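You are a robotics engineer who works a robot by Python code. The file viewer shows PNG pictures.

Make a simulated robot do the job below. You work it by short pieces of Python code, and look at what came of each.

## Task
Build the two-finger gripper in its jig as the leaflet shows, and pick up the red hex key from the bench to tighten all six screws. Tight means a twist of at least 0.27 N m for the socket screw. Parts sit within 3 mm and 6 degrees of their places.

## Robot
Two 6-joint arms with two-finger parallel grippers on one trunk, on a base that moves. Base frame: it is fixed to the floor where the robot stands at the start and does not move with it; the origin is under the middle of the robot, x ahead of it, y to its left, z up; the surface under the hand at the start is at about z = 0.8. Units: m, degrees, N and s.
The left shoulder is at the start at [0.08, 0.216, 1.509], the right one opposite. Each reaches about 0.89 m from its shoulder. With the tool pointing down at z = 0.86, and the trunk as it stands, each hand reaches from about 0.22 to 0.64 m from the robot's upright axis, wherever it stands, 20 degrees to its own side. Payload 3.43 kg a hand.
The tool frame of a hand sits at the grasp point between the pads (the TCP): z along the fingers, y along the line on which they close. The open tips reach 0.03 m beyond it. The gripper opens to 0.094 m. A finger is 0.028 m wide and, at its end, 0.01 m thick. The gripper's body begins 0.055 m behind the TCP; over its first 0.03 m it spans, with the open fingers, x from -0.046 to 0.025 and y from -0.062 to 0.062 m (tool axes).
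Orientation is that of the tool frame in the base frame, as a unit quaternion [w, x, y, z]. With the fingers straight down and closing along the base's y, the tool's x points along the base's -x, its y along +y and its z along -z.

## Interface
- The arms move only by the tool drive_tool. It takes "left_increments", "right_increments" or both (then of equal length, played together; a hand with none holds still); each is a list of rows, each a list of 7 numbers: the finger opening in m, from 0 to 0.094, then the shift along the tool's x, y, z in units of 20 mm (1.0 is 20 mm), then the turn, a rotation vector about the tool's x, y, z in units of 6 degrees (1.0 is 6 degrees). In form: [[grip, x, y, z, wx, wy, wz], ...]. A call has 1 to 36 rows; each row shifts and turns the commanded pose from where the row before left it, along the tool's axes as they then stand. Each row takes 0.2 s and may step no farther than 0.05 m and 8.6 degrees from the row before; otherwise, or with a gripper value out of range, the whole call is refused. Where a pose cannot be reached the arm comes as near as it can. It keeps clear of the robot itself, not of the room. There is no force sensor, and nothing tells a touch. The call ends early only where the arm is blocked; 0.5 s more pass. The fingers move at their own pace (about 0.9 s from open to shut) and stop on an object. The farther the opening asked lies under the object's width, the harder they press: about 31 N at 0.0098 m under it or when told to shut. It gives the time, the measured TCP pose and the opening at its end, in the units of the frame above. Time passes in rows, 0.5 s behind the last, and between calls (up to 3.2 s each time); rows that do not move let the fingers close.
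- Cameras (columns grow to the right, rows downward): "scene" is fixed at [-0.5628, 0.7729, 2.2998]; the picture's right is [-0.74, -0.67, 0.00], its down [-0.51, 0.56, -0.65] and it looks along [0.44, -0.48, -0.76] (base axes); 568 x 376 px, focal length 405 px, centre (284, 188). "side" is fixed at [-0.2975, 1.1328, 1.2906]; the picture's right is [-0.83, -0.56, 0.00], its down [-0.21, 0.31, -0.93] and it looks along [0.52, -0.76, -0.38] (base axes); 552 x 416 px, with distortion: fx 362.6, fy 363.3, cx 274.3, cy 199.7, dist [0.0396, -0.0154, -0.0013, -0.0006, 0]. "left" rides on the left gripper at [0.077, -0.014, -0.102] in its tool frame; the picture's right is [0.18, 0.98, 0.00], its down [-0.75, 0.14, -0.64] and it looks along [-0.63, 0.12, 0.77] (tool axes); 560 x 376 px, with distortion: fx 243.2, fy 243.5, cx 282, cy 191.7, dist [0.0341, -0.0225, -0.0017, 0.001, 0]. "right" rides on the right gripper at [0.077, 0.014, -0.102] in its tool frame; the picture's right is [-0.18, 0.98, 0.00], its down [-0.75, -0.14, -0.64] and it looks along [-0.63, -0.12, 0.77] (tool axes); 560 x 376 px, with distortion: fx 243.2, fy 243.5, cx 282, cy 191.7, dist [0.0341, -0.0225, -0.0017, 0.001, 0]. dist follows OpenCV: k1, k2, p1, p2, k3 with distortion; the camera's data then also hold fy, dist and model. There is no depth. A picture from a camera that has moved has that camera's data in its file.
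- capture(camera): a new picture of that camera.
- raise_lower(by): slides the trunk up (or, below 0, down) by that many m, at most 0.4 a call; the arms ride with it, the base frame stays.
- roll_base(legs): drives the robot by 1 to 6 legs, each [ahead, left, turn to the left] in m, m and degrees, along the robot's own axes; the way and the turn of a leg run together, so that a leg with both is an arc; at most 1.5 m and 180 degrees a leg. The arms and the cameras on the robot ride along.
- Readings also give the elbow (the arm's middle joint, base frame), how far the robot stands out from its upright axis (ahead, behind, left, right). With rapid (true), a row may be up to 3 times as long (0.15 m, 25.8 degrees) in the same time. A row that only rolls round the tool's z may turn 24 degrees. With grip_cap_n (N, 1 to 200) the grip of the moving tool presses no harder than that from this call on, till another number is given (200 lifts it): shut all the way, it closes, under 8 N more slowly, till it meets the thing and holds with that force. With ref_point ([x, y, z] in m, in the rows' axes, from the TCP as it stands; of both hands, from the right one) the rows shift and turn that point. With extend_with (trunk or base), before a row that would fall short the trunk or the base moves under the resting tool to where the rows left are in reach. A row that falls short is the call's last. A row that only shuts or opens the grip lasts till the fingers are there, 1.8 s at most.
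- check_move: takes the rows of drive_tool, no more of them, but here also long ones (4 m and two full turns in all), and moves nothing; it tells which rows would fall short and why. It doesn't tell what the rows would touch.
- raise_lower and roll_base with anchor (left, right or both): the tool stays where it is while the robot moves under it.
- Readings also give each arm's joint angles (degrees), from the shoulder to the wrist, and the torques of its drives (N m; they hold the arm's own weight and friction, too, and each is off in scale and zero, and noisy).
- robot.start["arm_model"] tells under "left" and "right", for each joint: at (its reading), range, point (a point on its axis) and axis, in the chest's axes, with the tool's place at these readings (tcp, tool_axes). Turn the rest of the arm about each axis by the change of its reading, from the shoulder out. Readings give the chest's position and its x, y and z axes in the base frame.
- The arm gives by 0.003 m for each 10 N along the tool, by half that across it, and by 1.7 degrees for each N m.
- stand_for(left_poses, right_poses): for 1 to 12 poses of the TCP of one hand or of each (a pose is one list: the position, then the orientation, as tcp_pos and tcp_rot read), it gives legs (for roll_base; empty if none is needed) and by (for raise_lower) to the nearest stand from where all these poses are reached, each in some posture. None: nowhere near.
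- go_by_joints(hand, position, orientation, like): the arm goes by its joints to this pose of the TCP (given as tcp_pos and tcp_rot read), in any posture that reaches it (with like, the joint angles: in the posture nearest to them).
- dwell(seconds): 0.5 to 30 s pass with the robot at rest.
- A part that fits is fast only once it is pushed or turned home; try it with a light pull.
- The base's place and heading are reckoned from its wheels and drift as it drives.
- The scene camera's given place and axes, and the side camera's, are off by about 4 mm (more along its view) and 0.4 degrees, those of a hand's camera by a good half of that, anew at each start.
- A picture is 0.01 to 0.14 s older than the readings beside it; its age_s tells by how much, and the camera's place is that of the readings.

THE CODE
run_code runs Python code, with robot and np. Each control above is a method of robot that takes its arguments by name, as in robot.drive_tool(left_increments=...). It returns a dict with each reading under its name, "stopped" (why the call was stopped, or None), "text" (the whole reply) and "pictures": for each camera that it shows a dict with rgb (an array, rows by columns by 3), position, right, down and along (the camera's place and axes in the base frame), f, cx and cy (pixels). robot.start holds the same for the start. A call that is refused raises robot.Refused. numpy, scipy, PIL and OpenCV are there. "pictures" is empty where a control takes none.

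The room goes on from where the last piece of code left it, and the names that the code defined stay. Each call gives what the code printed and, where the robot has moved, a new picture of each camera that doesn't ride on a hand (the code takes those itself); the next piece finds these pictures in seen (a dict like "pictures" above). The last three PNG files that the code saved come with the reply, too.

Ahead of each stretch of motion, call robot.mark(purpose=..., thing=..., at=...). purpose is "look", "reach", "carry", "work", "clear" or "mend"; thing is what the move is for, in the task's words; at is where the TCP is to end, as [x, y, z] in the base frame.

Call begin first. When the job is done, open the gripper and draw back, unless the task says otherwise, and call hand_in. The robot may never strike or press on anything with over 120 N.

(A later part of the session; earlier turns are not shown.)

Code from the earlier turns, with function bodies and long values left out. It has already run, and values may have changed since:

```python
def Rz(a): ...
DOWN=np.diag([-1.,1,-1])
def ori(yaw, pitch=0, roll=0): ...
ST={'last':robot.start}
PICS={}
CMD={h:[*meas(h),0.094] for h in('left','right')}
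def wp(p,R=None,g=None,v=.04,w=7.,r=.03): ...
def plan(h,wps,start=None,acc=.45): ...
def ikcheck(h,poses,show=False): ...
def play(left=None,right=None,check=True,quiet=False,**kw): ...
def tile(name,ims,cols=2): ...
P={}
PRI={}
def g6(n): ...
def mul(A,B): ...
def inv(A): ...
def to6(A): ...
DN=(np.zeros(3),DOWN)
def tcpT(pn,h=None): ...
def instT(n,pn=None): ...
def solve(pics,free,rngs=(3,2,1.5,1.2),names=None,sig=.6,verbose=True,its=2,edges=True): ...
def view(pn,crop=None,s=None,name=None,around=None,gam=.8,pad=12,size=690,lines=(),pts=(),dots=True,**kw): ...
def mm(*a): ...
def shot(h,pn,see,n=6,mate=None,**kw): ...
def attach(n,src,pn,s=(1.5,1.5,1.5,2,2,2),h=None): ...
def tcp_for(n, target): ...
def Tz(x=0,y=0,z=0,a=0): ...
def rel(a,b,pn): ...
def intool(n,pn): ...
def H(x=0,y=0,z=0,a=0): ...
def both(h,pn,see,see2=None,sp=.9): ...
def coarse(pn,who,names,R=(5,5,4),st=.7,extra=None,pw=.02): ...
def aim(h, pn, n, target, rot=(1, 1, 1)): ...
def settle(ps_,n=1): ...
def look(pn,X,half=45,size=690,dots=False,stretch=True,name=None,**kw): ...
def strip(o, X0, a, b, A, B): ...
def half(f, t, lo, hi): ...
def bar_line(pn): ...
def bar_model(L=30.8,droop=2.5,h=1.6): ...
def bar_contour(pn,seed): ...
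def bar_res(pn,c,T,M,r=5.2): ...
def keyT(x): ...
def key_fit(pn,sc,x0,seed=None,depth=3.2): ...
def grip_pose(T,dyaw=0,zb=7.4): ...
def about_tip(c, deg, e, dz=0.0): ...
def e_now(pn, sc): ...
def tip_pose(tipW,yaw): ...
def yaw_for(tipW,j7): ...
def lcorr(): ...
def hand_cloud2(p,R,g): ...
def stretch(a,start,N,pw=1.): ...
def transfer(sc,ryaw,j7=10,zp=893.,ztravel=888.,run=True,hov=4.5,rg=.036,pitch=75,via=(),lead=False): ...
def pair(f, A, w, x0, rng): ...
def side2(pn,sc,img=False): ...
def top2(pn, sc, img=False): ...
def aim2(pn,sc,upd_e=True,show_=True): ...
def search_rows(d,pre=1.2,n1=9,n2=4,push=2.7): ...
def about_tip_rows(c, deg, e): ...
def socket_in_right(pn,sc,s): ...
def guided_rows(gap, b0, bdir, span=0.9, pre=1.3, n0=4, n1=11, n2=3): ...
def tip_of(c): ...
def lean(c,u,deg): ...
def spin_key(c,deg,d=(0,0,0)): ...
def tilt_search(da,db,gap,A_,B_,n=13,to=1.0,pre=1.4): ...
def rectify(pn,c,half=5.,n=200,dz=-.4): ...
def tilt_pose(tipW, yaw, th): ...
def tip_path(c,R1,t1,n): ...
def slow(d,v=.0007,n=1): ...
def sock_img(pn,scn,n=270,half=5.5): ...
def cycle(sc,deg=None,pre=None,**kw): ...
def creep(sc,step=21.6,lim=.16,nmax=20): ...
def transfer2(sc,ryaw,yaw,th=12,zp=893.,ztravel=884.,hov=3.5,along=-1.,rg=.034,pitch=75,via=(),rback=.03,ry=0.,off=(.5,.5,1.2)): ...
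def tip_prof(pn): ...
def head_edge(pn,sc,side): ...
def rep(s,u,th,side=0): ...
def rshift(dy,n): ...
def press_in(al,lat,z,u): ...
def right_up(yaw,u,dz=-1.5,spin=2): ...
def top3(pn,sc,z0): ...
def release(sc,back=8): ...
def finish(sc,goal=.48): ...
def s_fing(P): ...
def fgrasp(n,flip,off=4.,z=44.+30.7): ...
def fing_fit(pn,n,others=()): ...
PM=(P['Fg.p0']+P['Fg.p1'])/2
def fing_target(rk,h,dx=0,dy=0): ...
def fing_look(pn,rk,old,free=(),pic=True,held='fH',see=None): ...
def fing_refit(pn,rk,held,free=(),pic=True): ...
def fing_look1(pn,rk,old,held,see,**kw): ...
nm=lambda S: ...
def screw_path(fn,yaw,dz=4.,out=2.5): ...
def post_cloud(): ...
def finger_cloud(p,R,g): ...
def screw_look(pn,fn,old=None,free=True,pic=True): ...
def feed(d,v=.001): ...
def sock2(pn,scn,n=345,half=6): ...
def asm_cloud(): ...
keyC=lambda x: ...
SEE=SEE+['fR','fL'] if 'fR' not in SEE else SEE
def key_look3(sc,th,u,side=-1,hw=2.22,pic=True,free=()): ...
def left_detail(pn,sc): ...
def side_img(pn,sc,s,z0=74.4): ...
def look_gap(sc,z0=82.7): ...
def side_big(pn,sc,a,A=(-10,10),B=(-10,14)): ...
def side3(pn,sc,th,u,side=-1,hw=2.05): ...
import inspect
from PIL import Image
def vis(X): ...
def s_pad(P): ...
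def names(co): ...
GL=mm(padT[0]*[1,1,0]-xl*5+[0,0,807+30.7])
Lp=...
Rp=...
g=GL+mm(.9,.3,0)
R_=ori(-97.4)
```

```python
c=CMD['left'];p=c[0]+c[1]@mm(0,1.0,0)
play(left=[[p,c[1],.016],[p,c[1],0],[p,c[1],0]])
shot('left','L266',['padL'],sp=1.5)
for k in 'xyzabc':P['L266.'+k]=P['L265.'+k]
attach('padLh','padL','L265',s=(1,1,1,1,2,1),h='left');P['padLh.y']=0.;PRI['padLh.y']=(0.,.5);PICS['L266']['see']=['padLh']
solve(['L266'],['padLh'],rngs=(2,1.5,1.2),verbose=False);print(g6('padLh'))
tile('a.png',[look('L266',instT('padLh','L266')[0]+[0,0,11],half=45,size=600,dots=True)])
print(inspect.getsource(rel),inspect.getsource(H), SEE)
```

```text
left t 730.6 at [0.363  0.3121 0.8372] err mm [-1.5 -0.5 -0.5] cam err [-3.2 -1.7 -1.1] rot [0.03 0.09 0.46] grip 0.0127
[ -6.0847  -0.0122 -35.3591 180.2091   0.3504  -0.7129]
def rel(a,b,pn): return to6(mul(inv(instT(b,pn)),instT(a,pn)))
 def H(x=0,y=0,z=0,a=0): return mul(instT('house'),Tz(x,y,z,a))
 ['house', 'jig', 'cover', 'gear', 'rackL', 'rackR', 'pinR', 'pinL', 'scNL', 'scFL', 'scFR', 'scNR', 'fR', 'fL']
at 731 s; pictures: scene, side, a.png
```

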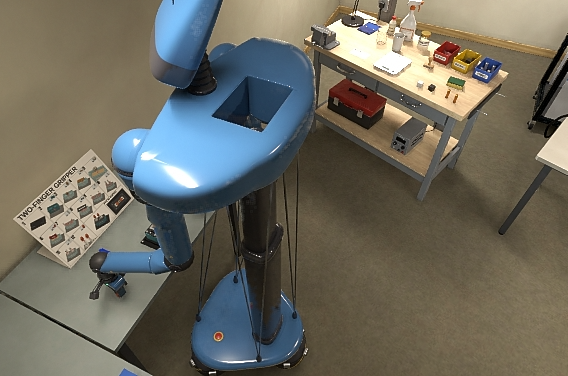

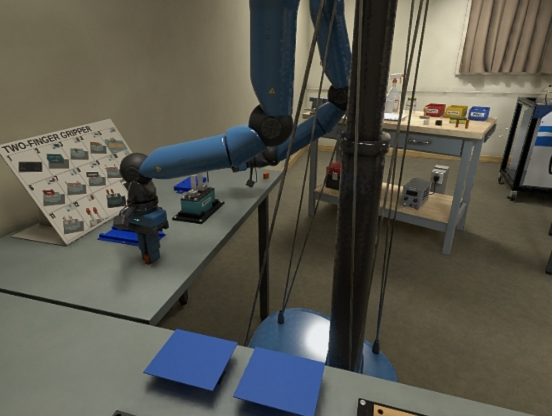

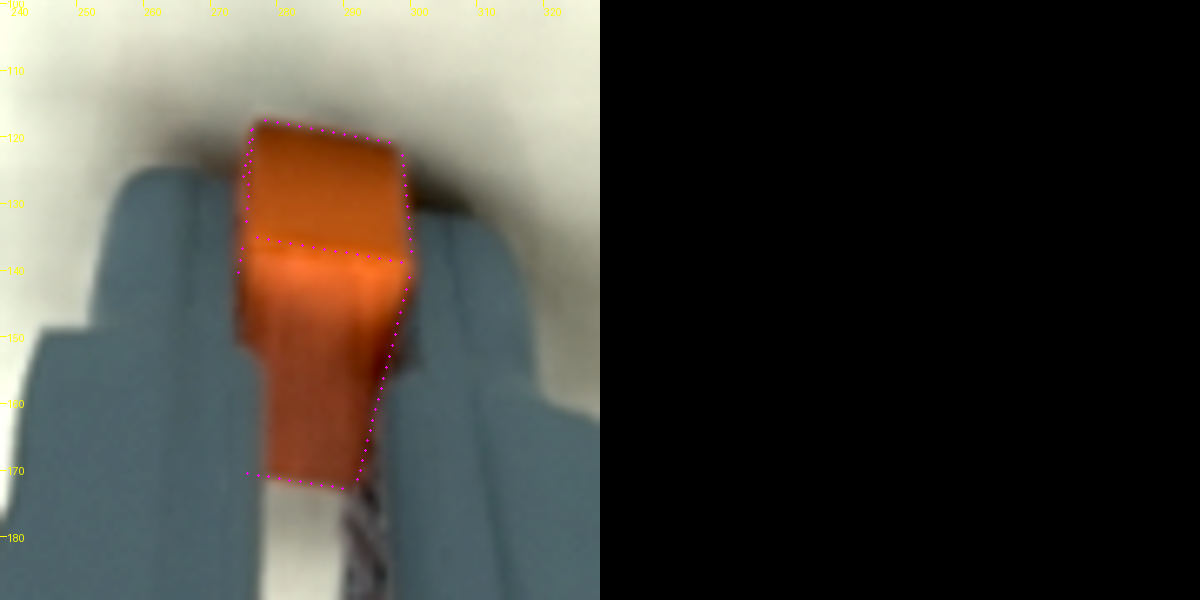

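```python
PT=mul(instT('fL'),Tz(0,PM,P['Fg.hp'],0));print(PT[0])
R1=ori(-122);tgt=mm(np.r_[PT[0][:2],992]-R1@[6,0,36])
c=CMD['left'];robot.mark(purpose='carry',thing='left orange pad',at=list(tgt))
Lp=plan('left',[wp(c[0]+mm(0,0,70),v=.03,r=.04),wp(mm(385,130,1024),R=ori(-112),v=.04,r=.06),wp(tgt,R=R1,v=.035)])
print(len(Lp),tgt);ikcheck('left',Lp,True)
play(left=settle(Lp))
both('left','L267',SEE+['padLh'],sp=1.5)
X=instT('padLh','L267')[0]
tile('a.png',[look('L267o',X+[0,0,3],half=28,size=690,dots=False),view('L267',crop=(180,0,400,220),s=3,dots=True)])
```

```text
[392.0936  22.5978 931.5406]
13 [0.3889 0.0175 1.028 ]
left ik worst 0.0 qmin [ -34.  -10.    0.   86.    0. -112. -115.] qmax [ 17.   4.   0. 115.   0. -80. -89.]
left t 733.8 at [0.389  0.0164 1.0284] err mm [ 0.1 -1.1  0.4] cam err [ 0.8 -0.9 -1.2] rot [0.25 0.02 0.39] grip 0.0128
at 734 s; pictures: scene, side, a.png
```

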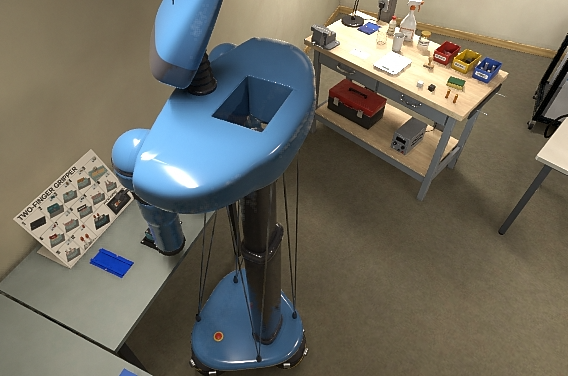

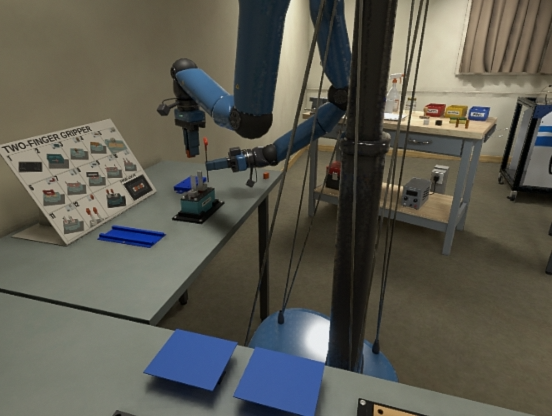

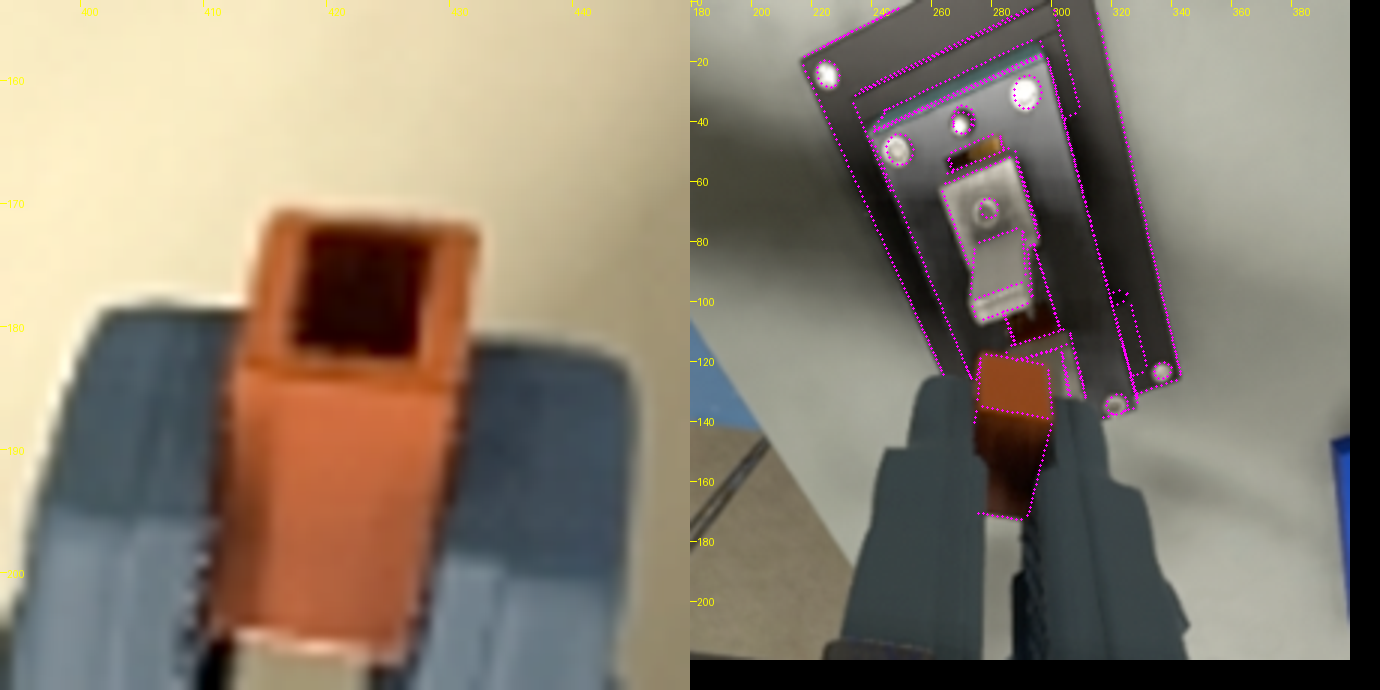

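```python
pn='L267';o=pn+'o';fix=['house','jig','cover']
print(coarse(pn,pn,fix,R=(3,3,3),st=.6));solve([pn],[pn,'house'],rngs=(2,),names=fix,verbose=False)
print(coarse(o,o,['fL','fR','cover'],R=(3,3,3),st=.5));solve([o],[o],rngs=(2,1.5),names=['fL','fR','cover','house'],verbose=False)
solve([pn,o],[pn,o,'house','fL','fR'],rngs=(2,1.5,1.2),names=SEE,verbose=False)
solve([pn,o],[pn,o,'house','fL','fR','padLh'],rngs=(2.5,2,1.5,1.2),verbose=False)
print('pad',g6('padLh'),'fL',g6('fL'),'fR',g6('fR'),'house',g6('house'),[round(P[pn+'.'+k],2) for k in 'xyzabc'],[round(P[o+'.'+k],2) for k in 'xyzabc'])
Tp=instT('padLh',pn);A=np.arange(-14,14.01,.05);B=np.arange(-9,9.01,.05)
S=strip(o,Tp[0],Tp[1][:,0],Tp[1][:,1],A,B)
tile('a.png',[Image.fromarray(np.clip(S*1.3,0,255).astype(np.uint8)),look(o,Tp[0]+[0,0,-30],half=70,size=690,dots=True)])
f=S[:,abs(A)<5].mean(1);print('y',[round(half(f,B,*r)[0],2) for r in[(-8,-5.2),(-5,-2),(2,5),(5.2,8)]])
f=S[abs(B)<2].mean(0);print('x',[round(half(f,A,*r)[0],2) for r in[(-13.5,-9.8),(-10,-6),(6,10),(9.8,13.5)]])
```

```text
(array([ 0.6, -0.6, -1.2]), 0.64)
(array([-0.5, -0.5, -2. ]), 0.51)
pad [ -5.7721  -0.35   -36.4733 179.8432  -1.2211   0.767 ] fL [ 0.4429 31.3181 60.5382 -0.093  -0.0019  0.0229] fR [ -0.1773 -32.3147  60.826  176.0447  -0.0666   0.0352] house [ 0.0883  0.0348  0.0234 -0.6634  0.0002  0.0008] [np.float64(0.27), np.float64(0.57), np.float64(-0.97), np.float64(-0.0), np.float64(-0.03), np.float64(-0.1)] [np.float64(-0.79), np.float64(-0.84), np.float64(-1.74), np.float64(-0.01), np.float64(-0.0), np.float64(0.01)]
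y [np.float64(-6.88), np.float64(-3.94), np.float64(3.86), np.float64(6.58)]
x [np.float64(-11.4), np.float64(-7.59), np.float64(9.69), np.float64(11.75)]
at 734 s; pictures: a.png
```

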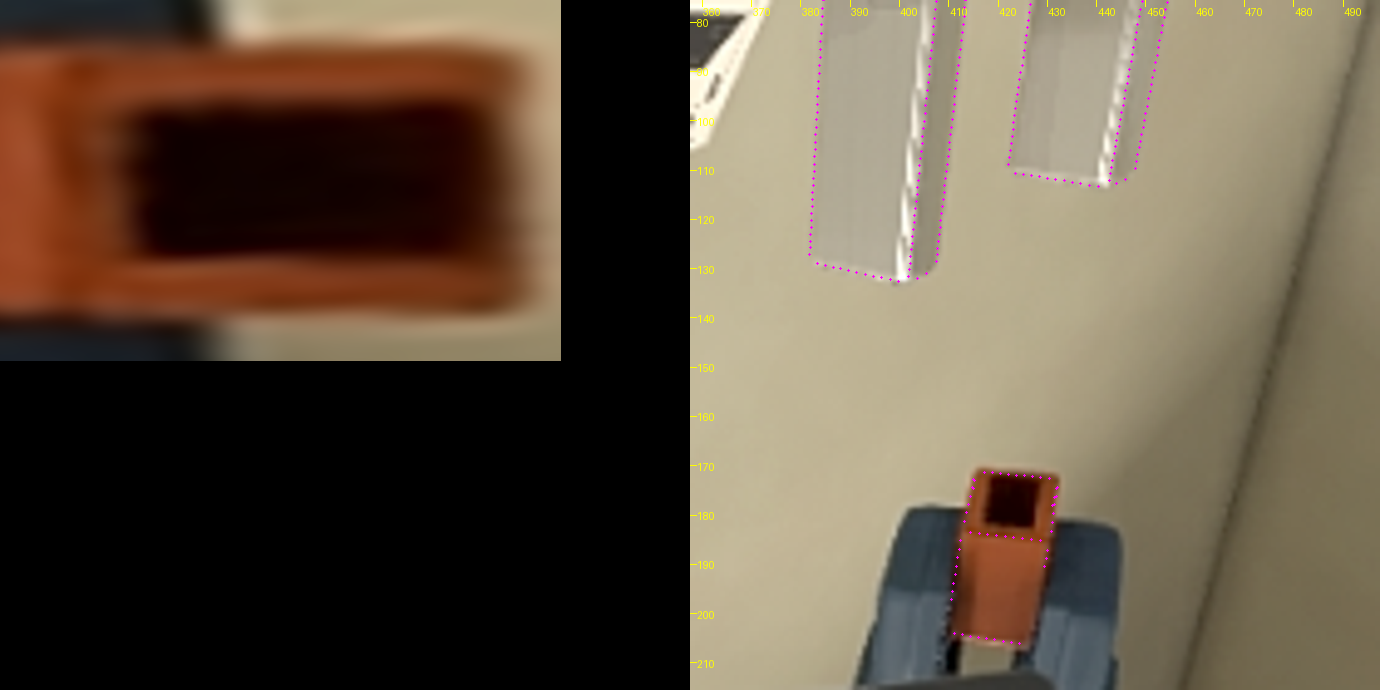

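```python
def post_T(f,dz=0,a=0): return mul(instT(f),Tz(0,PM,P['Fg.hp']+dz,a))
def pad_look(h,pn,held,f,old=None,same=True,free=(),pic=True,see=None):
    o=pn+'o';see=SEE if see is None else see;both(h,pn,see+[held],sp=1.3);fix=['house','jig','cover']
    if old and same:
        for k in 'xyzabc':P[o+'.'+k]=P[old+'o.'+k]
    else:coarse(o,o,['fL','fR','cover'],R=(3,3,3),st=.5)
    coarse(pn,pn,fix,R=(3,3,3),st=.6);solve([pn],[pn,'house'],rngs=(2,),names=fix,verbose=False)
    solve([o],[o],rngs=(2,1.5),names=['fL','fR','cover','house'],verbose=False)
    solve([pn,o],[pn,o,'house',f,held]+list(free),rngs=(2,1.5,1.2),verbose=False)
    r=to6(mul(inv(post_T(f)),instT(held,pn)));r[3]=(r[3]+90)%180-90;c=PICS[pn]['cmd'];L=ST['last']
    print(pn,'pad on post',r.round(2),'| hand-cmd',(tcpT(pn)[0]-c[0]*1e3).round(2),'in hand',g6(held).round(2),'\n ',f,g6(f).round(2),'house',g6('house')[[0,1,3]].round(2),'T',np.array(L[h+'_joint torques'])[[1,3,5,6]],'w',L[h+'_gripper_width'])
    if pic:X=post_T(f)[0];tile('a.png',[look(pn,X+[0,0,-5],half=50,dots=pic==2),look(o,X+[0,0,2],half=32,dots=pic==2)])
    return r
Tt=post_T('fL',4);Rh=instT('padLh','L267')[1]
cands=[(Tt[0],Tt[1]@Rz(a)) for a in(0,180)]
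opts=[aim('left','L267','padLh',t,rot=(1,1,1)) for t in cands]
for p,R in opts:print(p,np.degrees(np.arctan2(-R[1,0],-R[0,0])),R[2].round(3))
print(tcp_for('padLh',cands[0]))
```

```text
[0.3864 0.0231 0.9733] 179.19830330478786 [-0.023  0.014 -1.   ]
[0.3963 0.0228 0.9733] -0.8028037383483467 [-0.023  0.014 -1.   ]
(array([0.3868, 0.0231, 0.9722]), array([[ 0.9997, -0.0077, -0.0214],
       [-0.008 , -0.9999, -0.0127],
       [-0.0213,  0.0129, -0.9997]]))
at 734 s; pictures: none, as the robot has not moved
```

```python
for k in 'bc':P['padLh.'+k]=0.;PRI['padLh.'+k]=(0.,.35)
solve(['L267','L267o','L266'],['padLh'],rngs=(2,1.5,1.2),names=['padLh'],verbose=False);print(g6('padLh'))
R2=ori(-180.7);q=g6('padLh');p=mm(Tt[0]-R2@DOWN@q[:3]);print(p)
c=CMD['left'];robot.mark(purpose='carry',thing='left orange pad',at=list(p-mm(0,0,23)))
Lp=plan('left',[wp(p+mm(0,0,14),R=R2,v=.02,w=8,r=.008),wp(p+mm(0,0,.5),v=.005)]);print(len(Lp));ikcheck('left',Lp,True)
play(left=settle(Lp),quiet=True)
r=pad_look('left','L268','padLh','fL',old='L267',pic=2)
```

```text
[ -5.6907  -0.2501 -36.3454 179.8692  -0.2726   0.1591]
[0.3861 0.0228 0.972 ]
12
left ik worst 0.0 qmin [ -34.    2.    0.  100.   -0. -112. -148.] qmax [ -33.    4.    0.  107.   -0. -102.  -90.]
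L268 pad on post [-0.95  0.91  3.66  0.65  0.06 -0.15] | hand-cmd [-0.05  0.7  -0.05] in hand [ -5.09  -0.13 -37.01 179.69  -0.23   0.07] 
  fL [ 0.82 31.52 60.63 -0.56 -0.08  0.11] house [ 0.07 -0.41 -0.58] T [8.39 7.25 0.09 0.03] w 0.0127
at 736 s; pictures: scene, side, a.png
```

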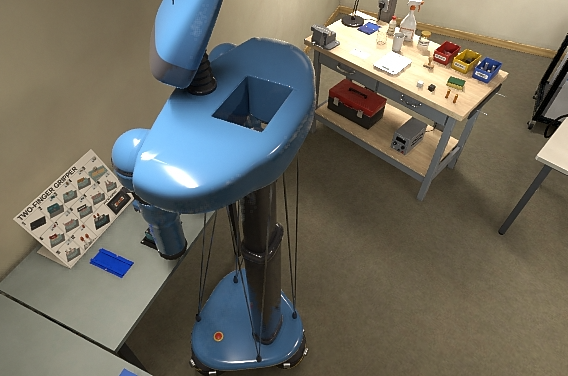

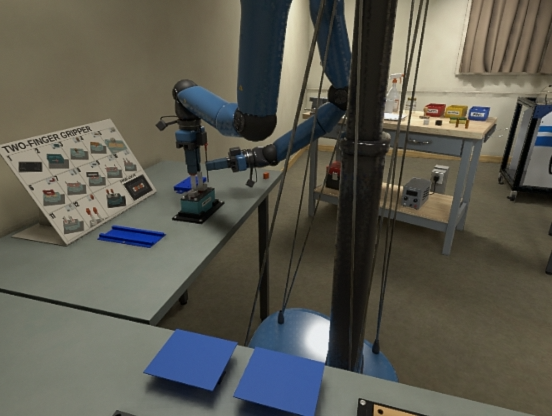

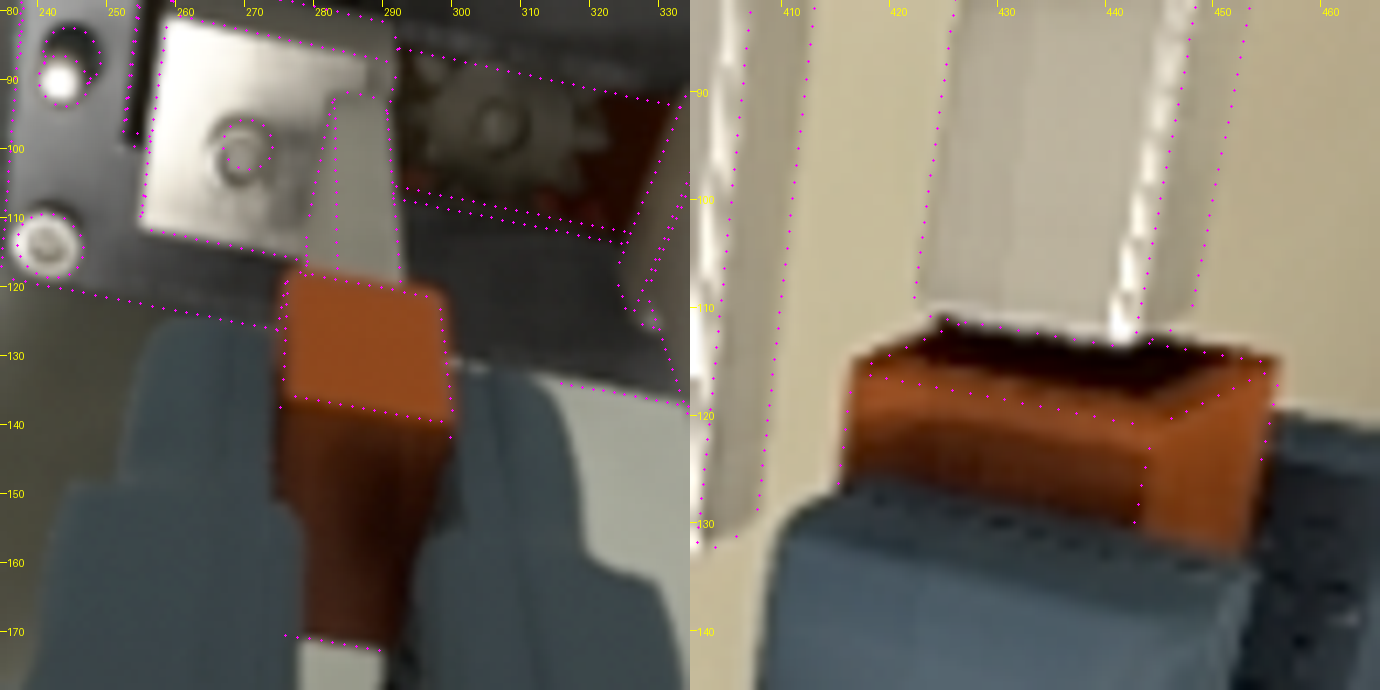

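```python
c=CMD['left'];p=c[0]+mm(.85,-.85,0)
play(left=settle(plan('left',[wp(p+mm(0,0,-1.2),R=c[1]@Rz(.5),v=.0008,r=0),wp(p+mm(0,0,-2.9),v=.001)])),quiet=True)
r=pad_look('left','L269','padLh','fL',old='L268',pic=1)
```

```text
L269 pad on post [-0.34  0.14 -0.03 -0.22  0.   -0.17] | hand-cmd [-0.21  0.94 -0.85] in hand [ -4.99   0.08 -37.06 179.23  -0.21   0.05] 
  fL [ 0.8  31.31 60.57 -0.75 -0.05  0.05] house [ 0.16 -0.4  -0.43] T [ 8.47  7.43  0.08 -0.06] w 0.0127
at 738 s; pictures: scene, side, a.png
```

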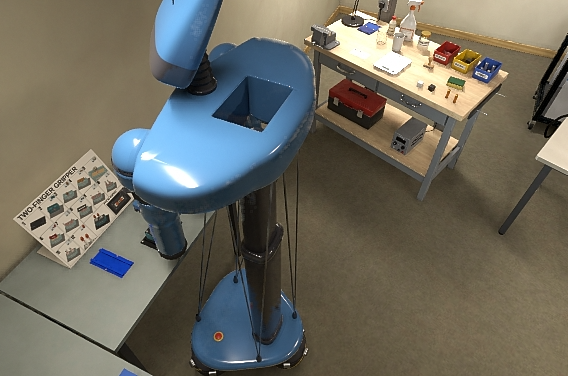

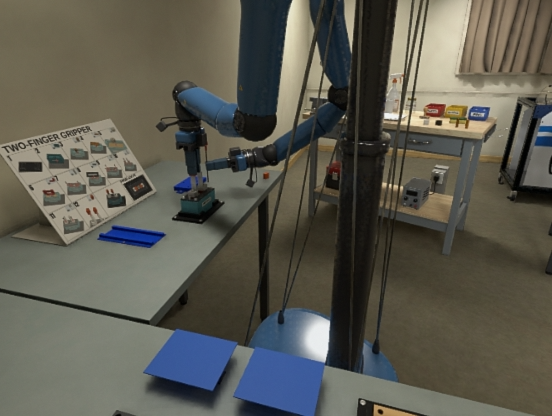

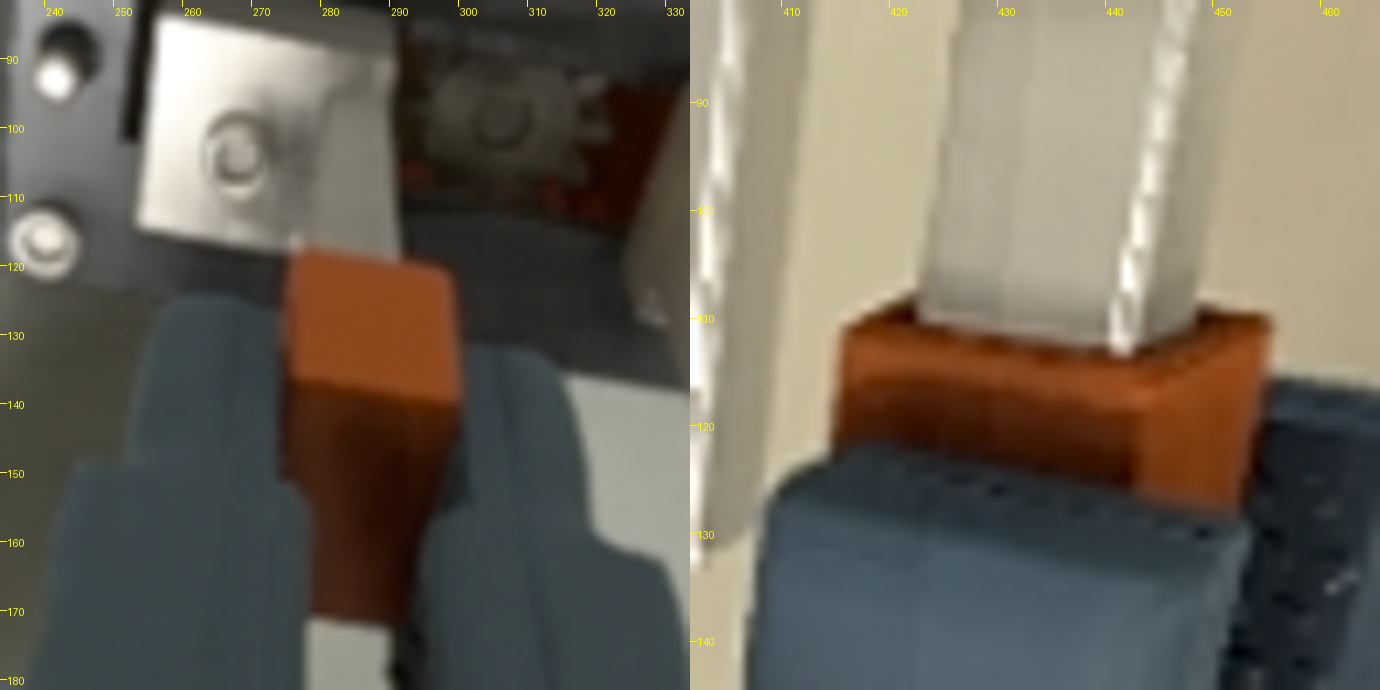

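```python
robot.mark(purpose='work',thing='left orange pad onto its post',at=list(CMD['left'][0]-mm(0,0,21)))
play(left=slow([.2,-.1,-6],v=.002,n=0),quiet=True)
r=pad_look('left','L270','padLh','fL',old='L269',pic=1)
```

```text
L270 pad on post [-0.19 -0.46 -5.2  -2.19 -0.07 -0.18] | hand-cmd [0.14 0.71 0.19] in hand [ -4.89   0.2  -37.22 179.15  -0.21   0.02] 
  fL [ 0.61 31.45 60.61  0.86  0.03  0.04] house [ 0.15 -0.43 -0.67] T [8.09 6.24 0.29 0.01] w 0.0127
at 739 s; pictures: scene, side, a.png
```

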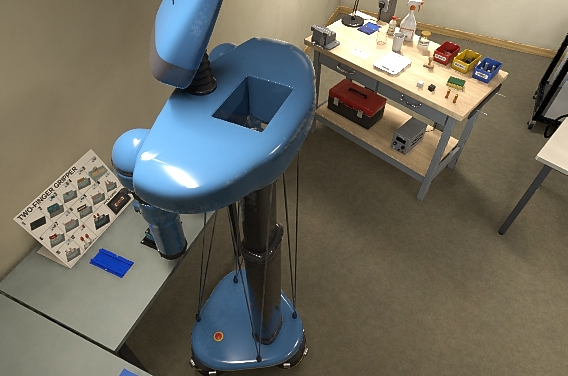

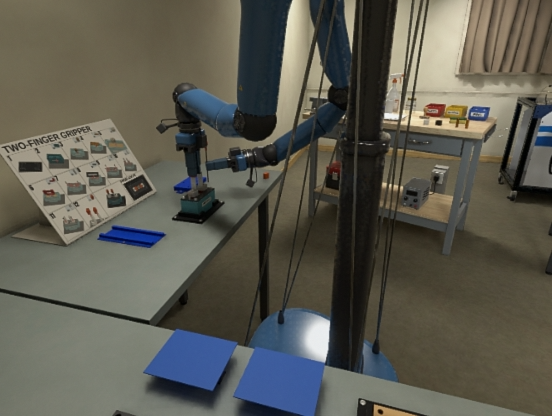

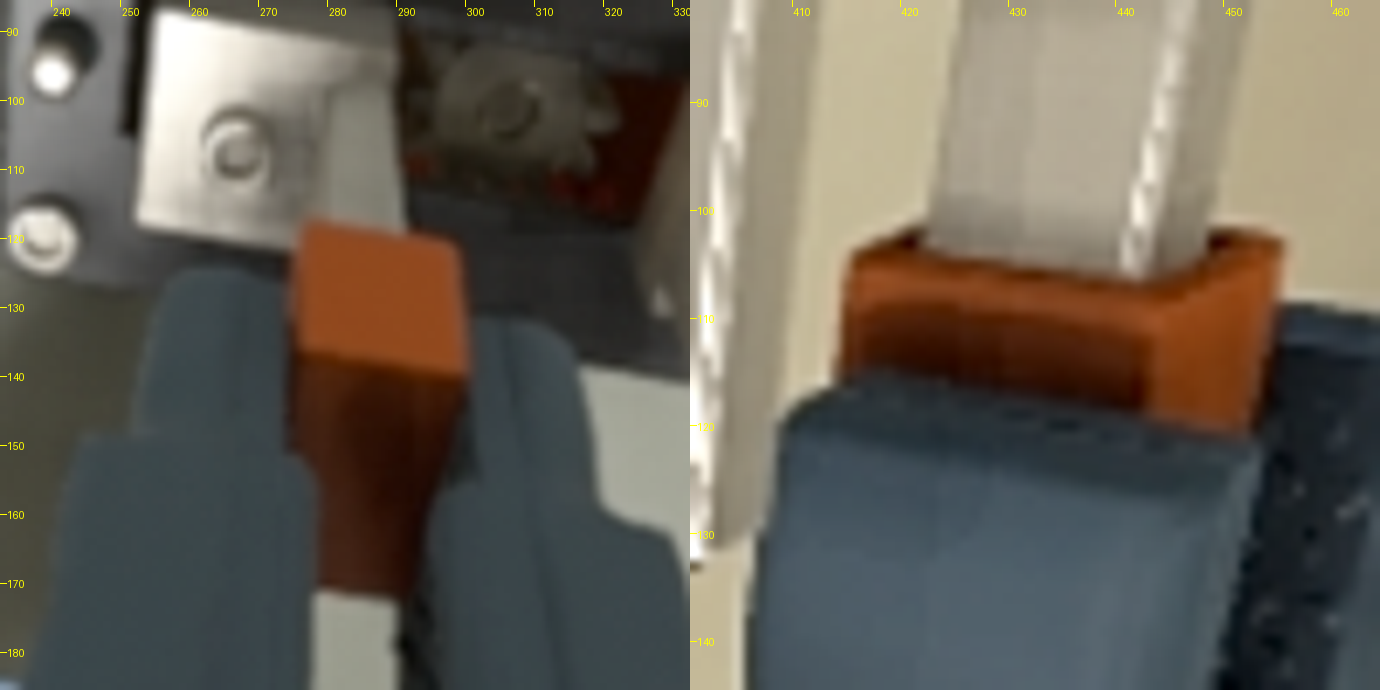

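```python
play(left=slow([0,0,-14.5],v=.003,n=0),quiet=True)
r=pad_look('left','L271','padLh','fL',old='L270',pic=1)
```

```text
L271 pad on post [ -0.04  -0.61 -17.96  -2.47  -0.02  -0.12] | hand-cmd [0.56 0.7  1.97] in hand [ -4.94   0.21 -37.23 179.17  -0.23   0.01] 
  fL [ 0.85 31.6  60.62  1.14  0.    0.02] house [ 0.17 -0.43 -0.71] T [ 6.85  5.54  0.52 -0.01] w 0.0127
at 740 s; pictures: scene, side, a.png
```

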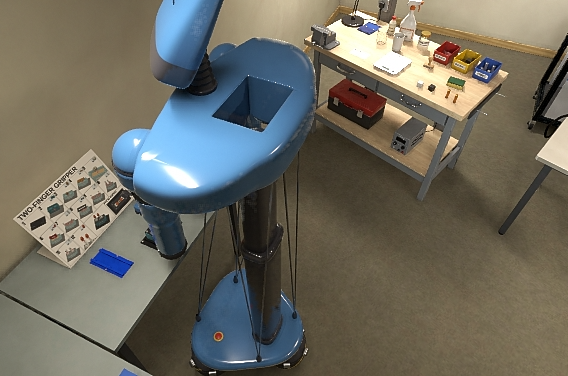

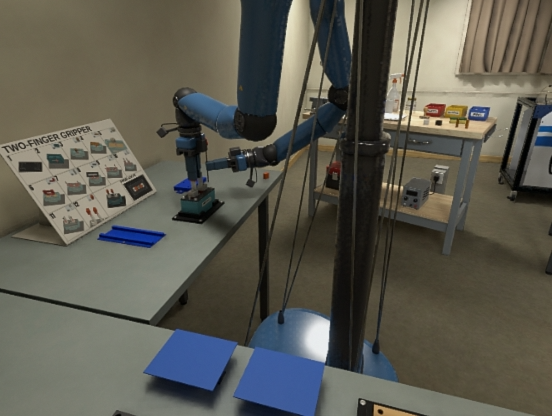

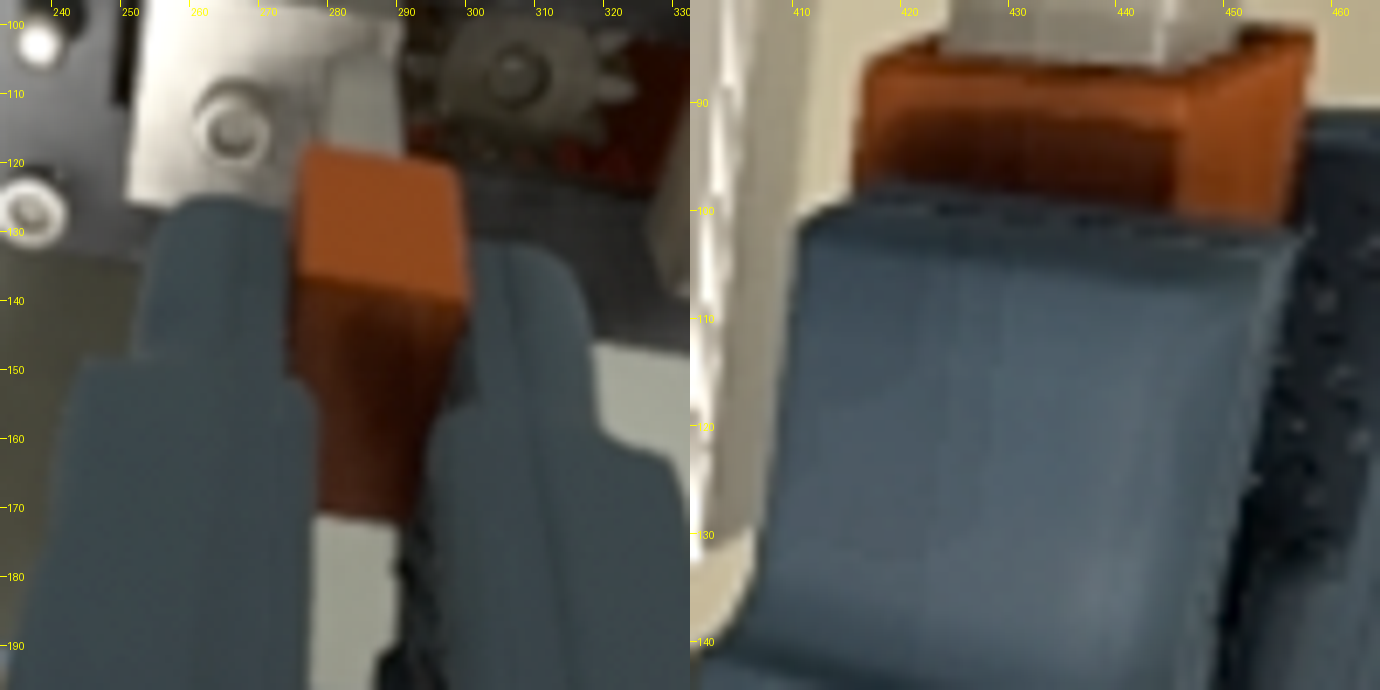

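```python
c=CMD['left']
play(left=settle(plan('left',[wp(c[0]+mm(0,.2,-5.5),R=c[1]@Rz(-1.0),v=.002)])),quiet=True)
r=pad_look('left','L272','padLh','fL',old='L271',pic=1)
```

```text
L272 pad on post [ -0.54  -1.26 -19.56  -1.81  -0.53  -0.13] | hand-cmd [-0.07 -0.01  5.94] in hand [ -4.94   0.22 -37.37 179.32  -0.25   0.04] 
  fL [ 0.9  31.88 60.61  1.71  0.04  0.05] house [ 0.13 -0.48 -0.7 ] T [ 2.79  2.19  0.35 -0.02] w 0.0127
at 741 s; pictures: scene, side, a.png
```

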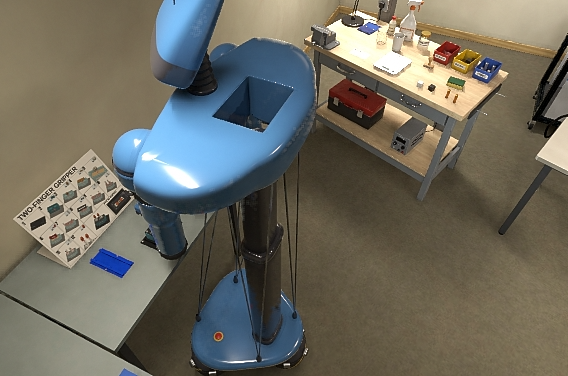

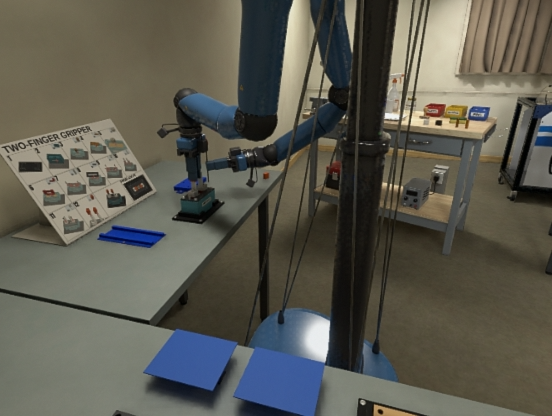

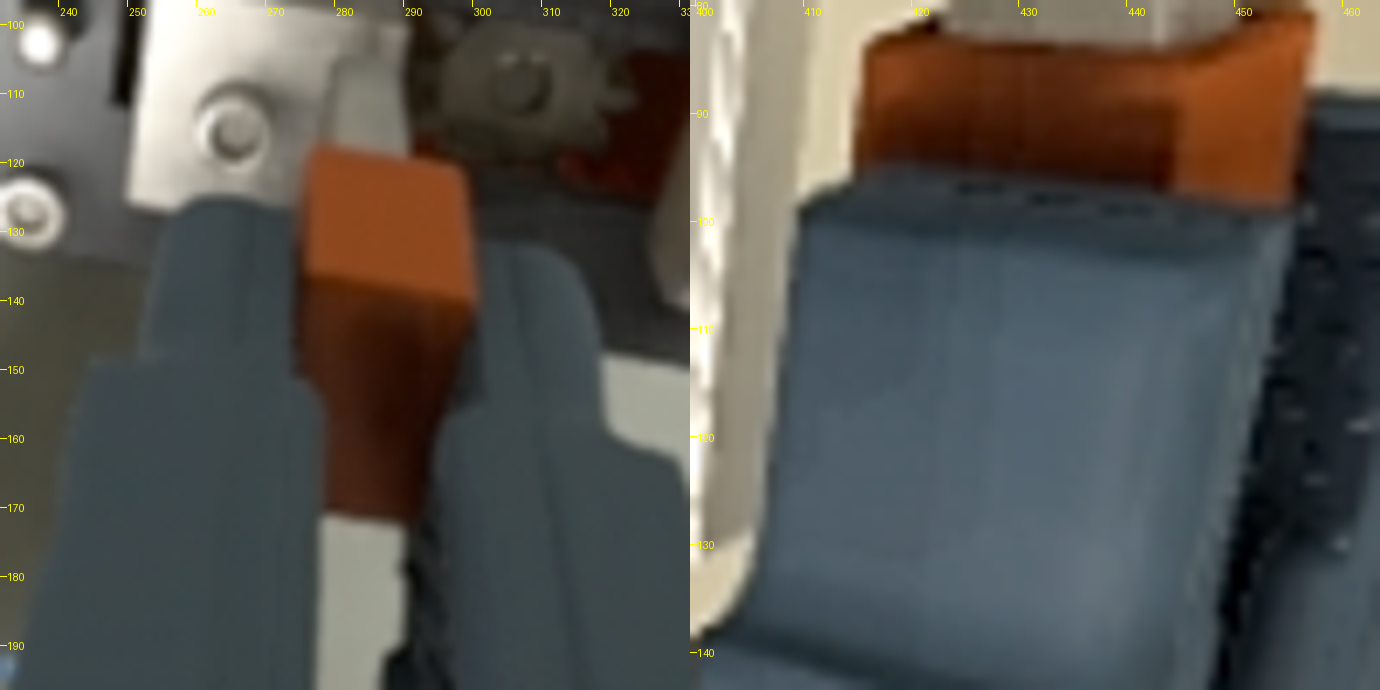

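```python
play(left=slow([0,.4,-3.2],v=.002,n=0),quiet=True)
r=pad_look('left','L273','padLh','fL',old='L272',pic=1)
```

```text
L273 pad on post [ -0.38  -1.08 -19.95  -1.61  -0.62  -0.14] | hand-cmd [-0.18 -0.27  8.93] in hand [ -4.84   0.19 -37.53 179.17  -0.27   0.1 ] 
  fL [ 1.09 31.64 60.61  1.16 -0.02  0.02] house [-0.11 -0.35 -0.53] T [0.31 0.4  0.29 0.04] w 0.0127
at 742 s; pictures: scene, side, a.png
```

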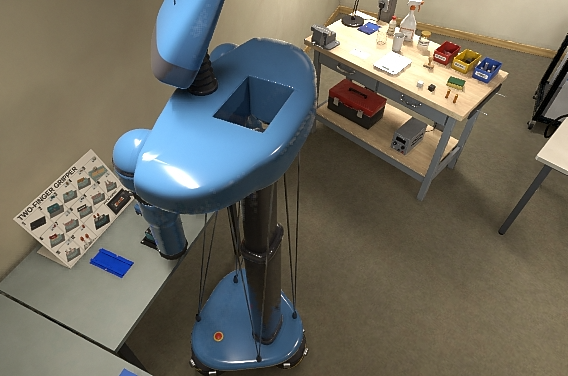

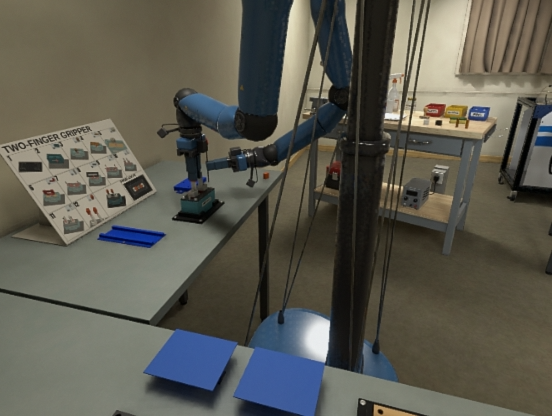

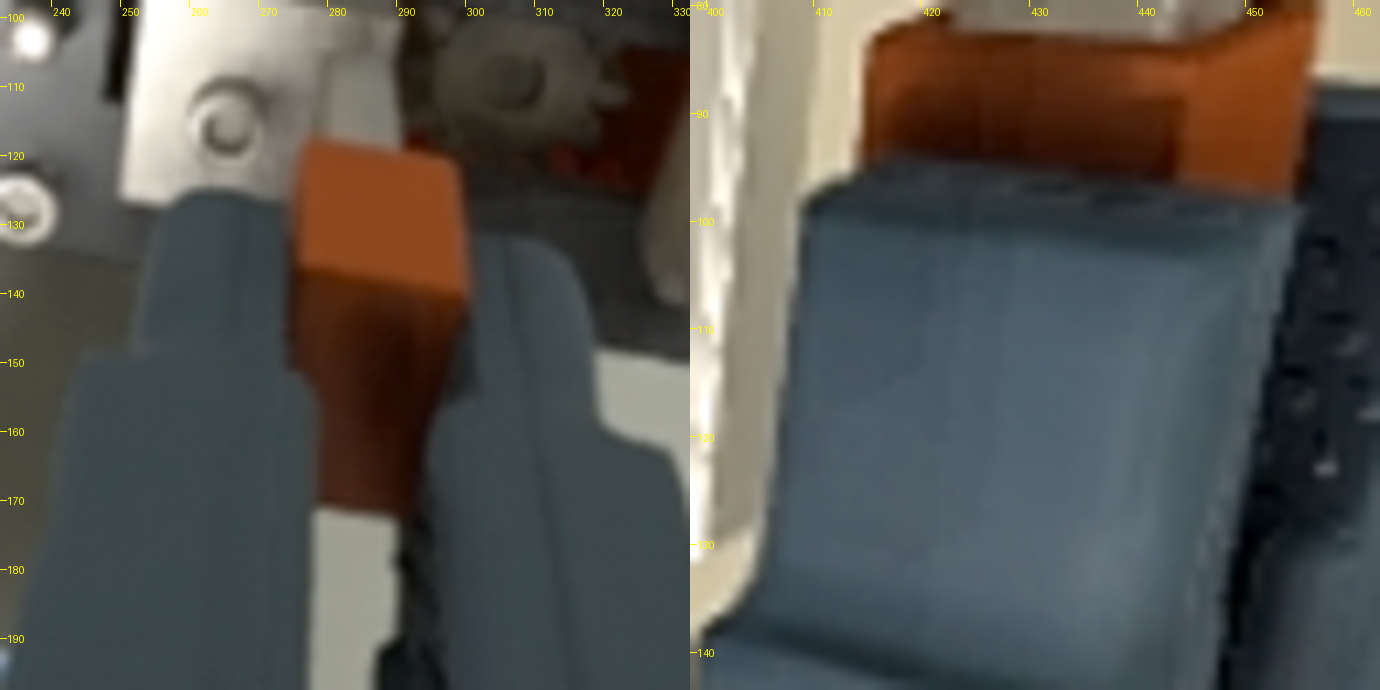

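```python
play(left=slow([0,-.3,-0+11.7],v=.003,n=1),quiet=True)
for f in('fL',):PRI[f+'.z']=(60.55,1.0)
r=pad_look('left','L274','padLh','fL',old='L273',pic=False)
X=post_T('fL',-25)[0]
tile('a.png',[look('L273o',X,half=62),look('L274o',X,half=62)])
```

```text
L274 pad on post [ -0.15  -0.11 -19.03  -0.73   0.1   -0.05] | hand-cmd [ 0.4   1.1  -1.18] in hand [ -4.96   0.19 -37.18 179.12  -0.19   0.02] 
  fL [ 1.14 31.81 61.58  0.38 -0.12 -0.04] house [ 0.13 -0.38 -0.7 ] T [10.12  7.37  0.17 -0.05] w 0.0127
at 743 s; pictures: scene, side, a.png
```

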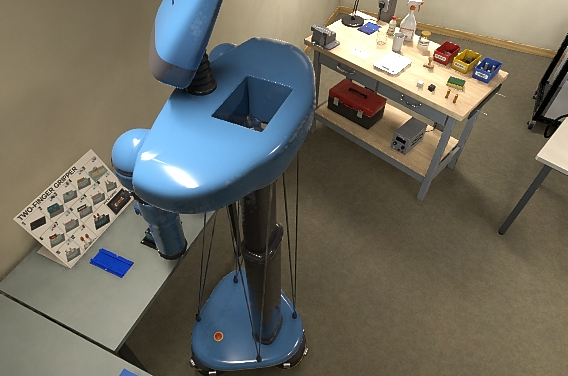

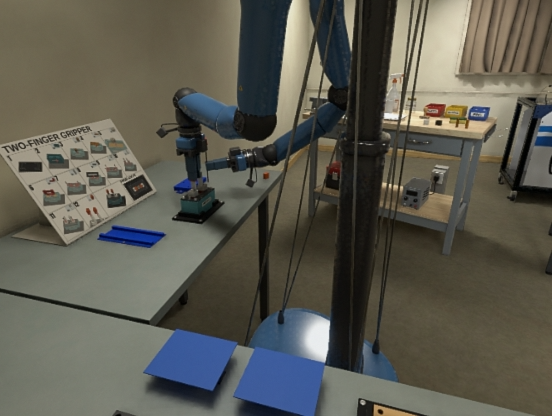

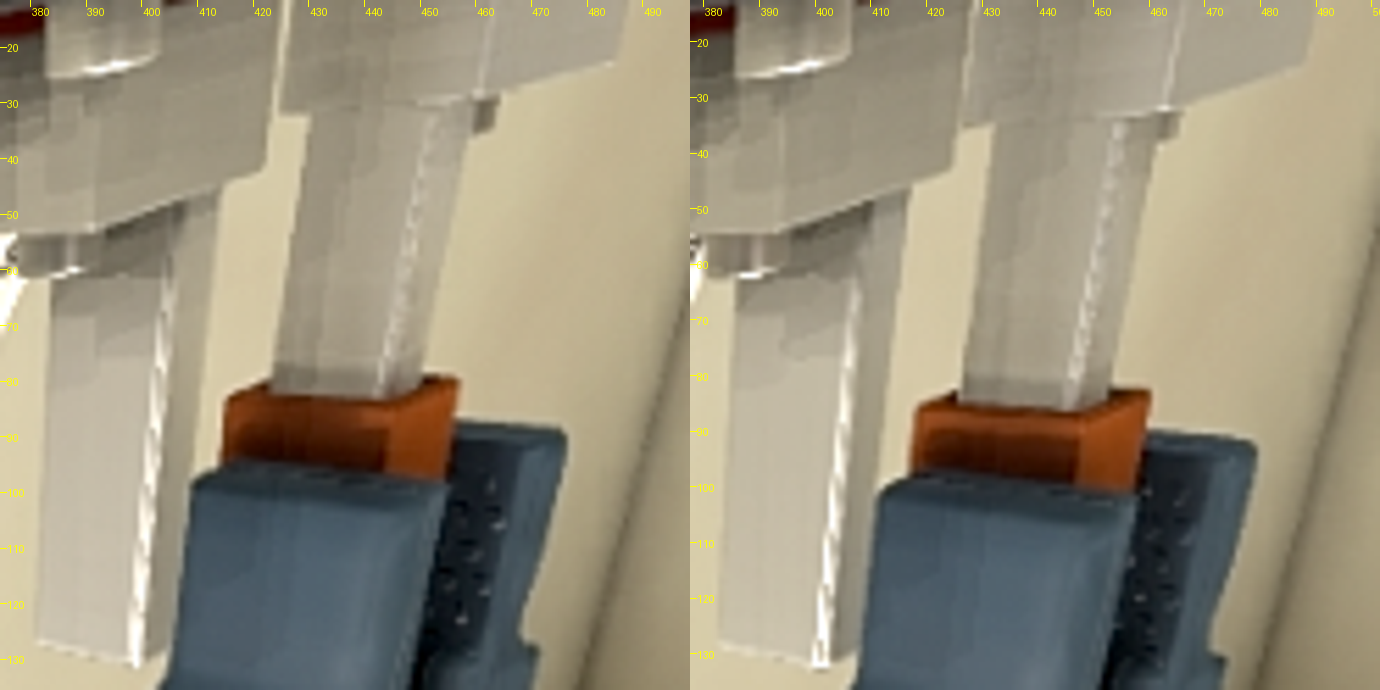

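```python
def prof(pn,c0,c1,r0,r1):
    F=PICS[pn]['rgb'].astype(float)[r0:r1,c0:c1].mean(1);return F
for p in['L271o','L272o','L273o','L274o']:
    I=PICS[p]['rgb'].astype(float);o_=(I[...,0]-I[...,2])/(I[...,0]+I[...,2])
    f=o_[72:95,430:441].mean(1);lo,hi=f[:5].mean(),f[-6:-2].mean();k=np.argmax(f>(lo+hi)/2);rp=72+k-1+((lo+hi)/2-f[k-1])/(f[k]-f[k-1])
    out=[]
    for cols in[(470,474),(478,482),(425,428)]:
        f=(I[...,0]-I[...,2])[15:42,cols[0]:cols[1]].mean(1);lo,hi=f[:4].mean(),f[-4:].mean();k=np.argmax(f>(lo+hi)/2);out.append(round(15+k-1+((lo+hi)/2-f[k-1])/(f[k]-f[k-1]),2))
    print(p,round(rp,2),out)
print(g6('house'),g6('fR'))
```

```text
code367:4: RuntimeWarning: invalid value encountered in divide
  I=PICS[p]['rgb'].astype(float);o_=(I[...,0]-I[...,2])/(I[...,0]+I[...,2])
L271o 86.34 [np.float64(28.38), np.float64(26.27), np.float64(33.12)]
L272o 83.71 [np.float64(27.24), np.float64(25.31), np.float64(33.4)]
L273o 83.12 [np.float64(26.48), np.float64(24.52), np.float64(32.65)]
L274o 85.68 [np.float64(29.94), np.float64(27.54), np.float64(34.96)]
[ 0.1288 -0.3834  0.0696 -0.7022 -0.0027  0.0033] [ -0.1773 -32.3147  60.826  176.0447  -0.0666   0.0352]
at 743 s; pictures: none, as the robot has not moved
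```

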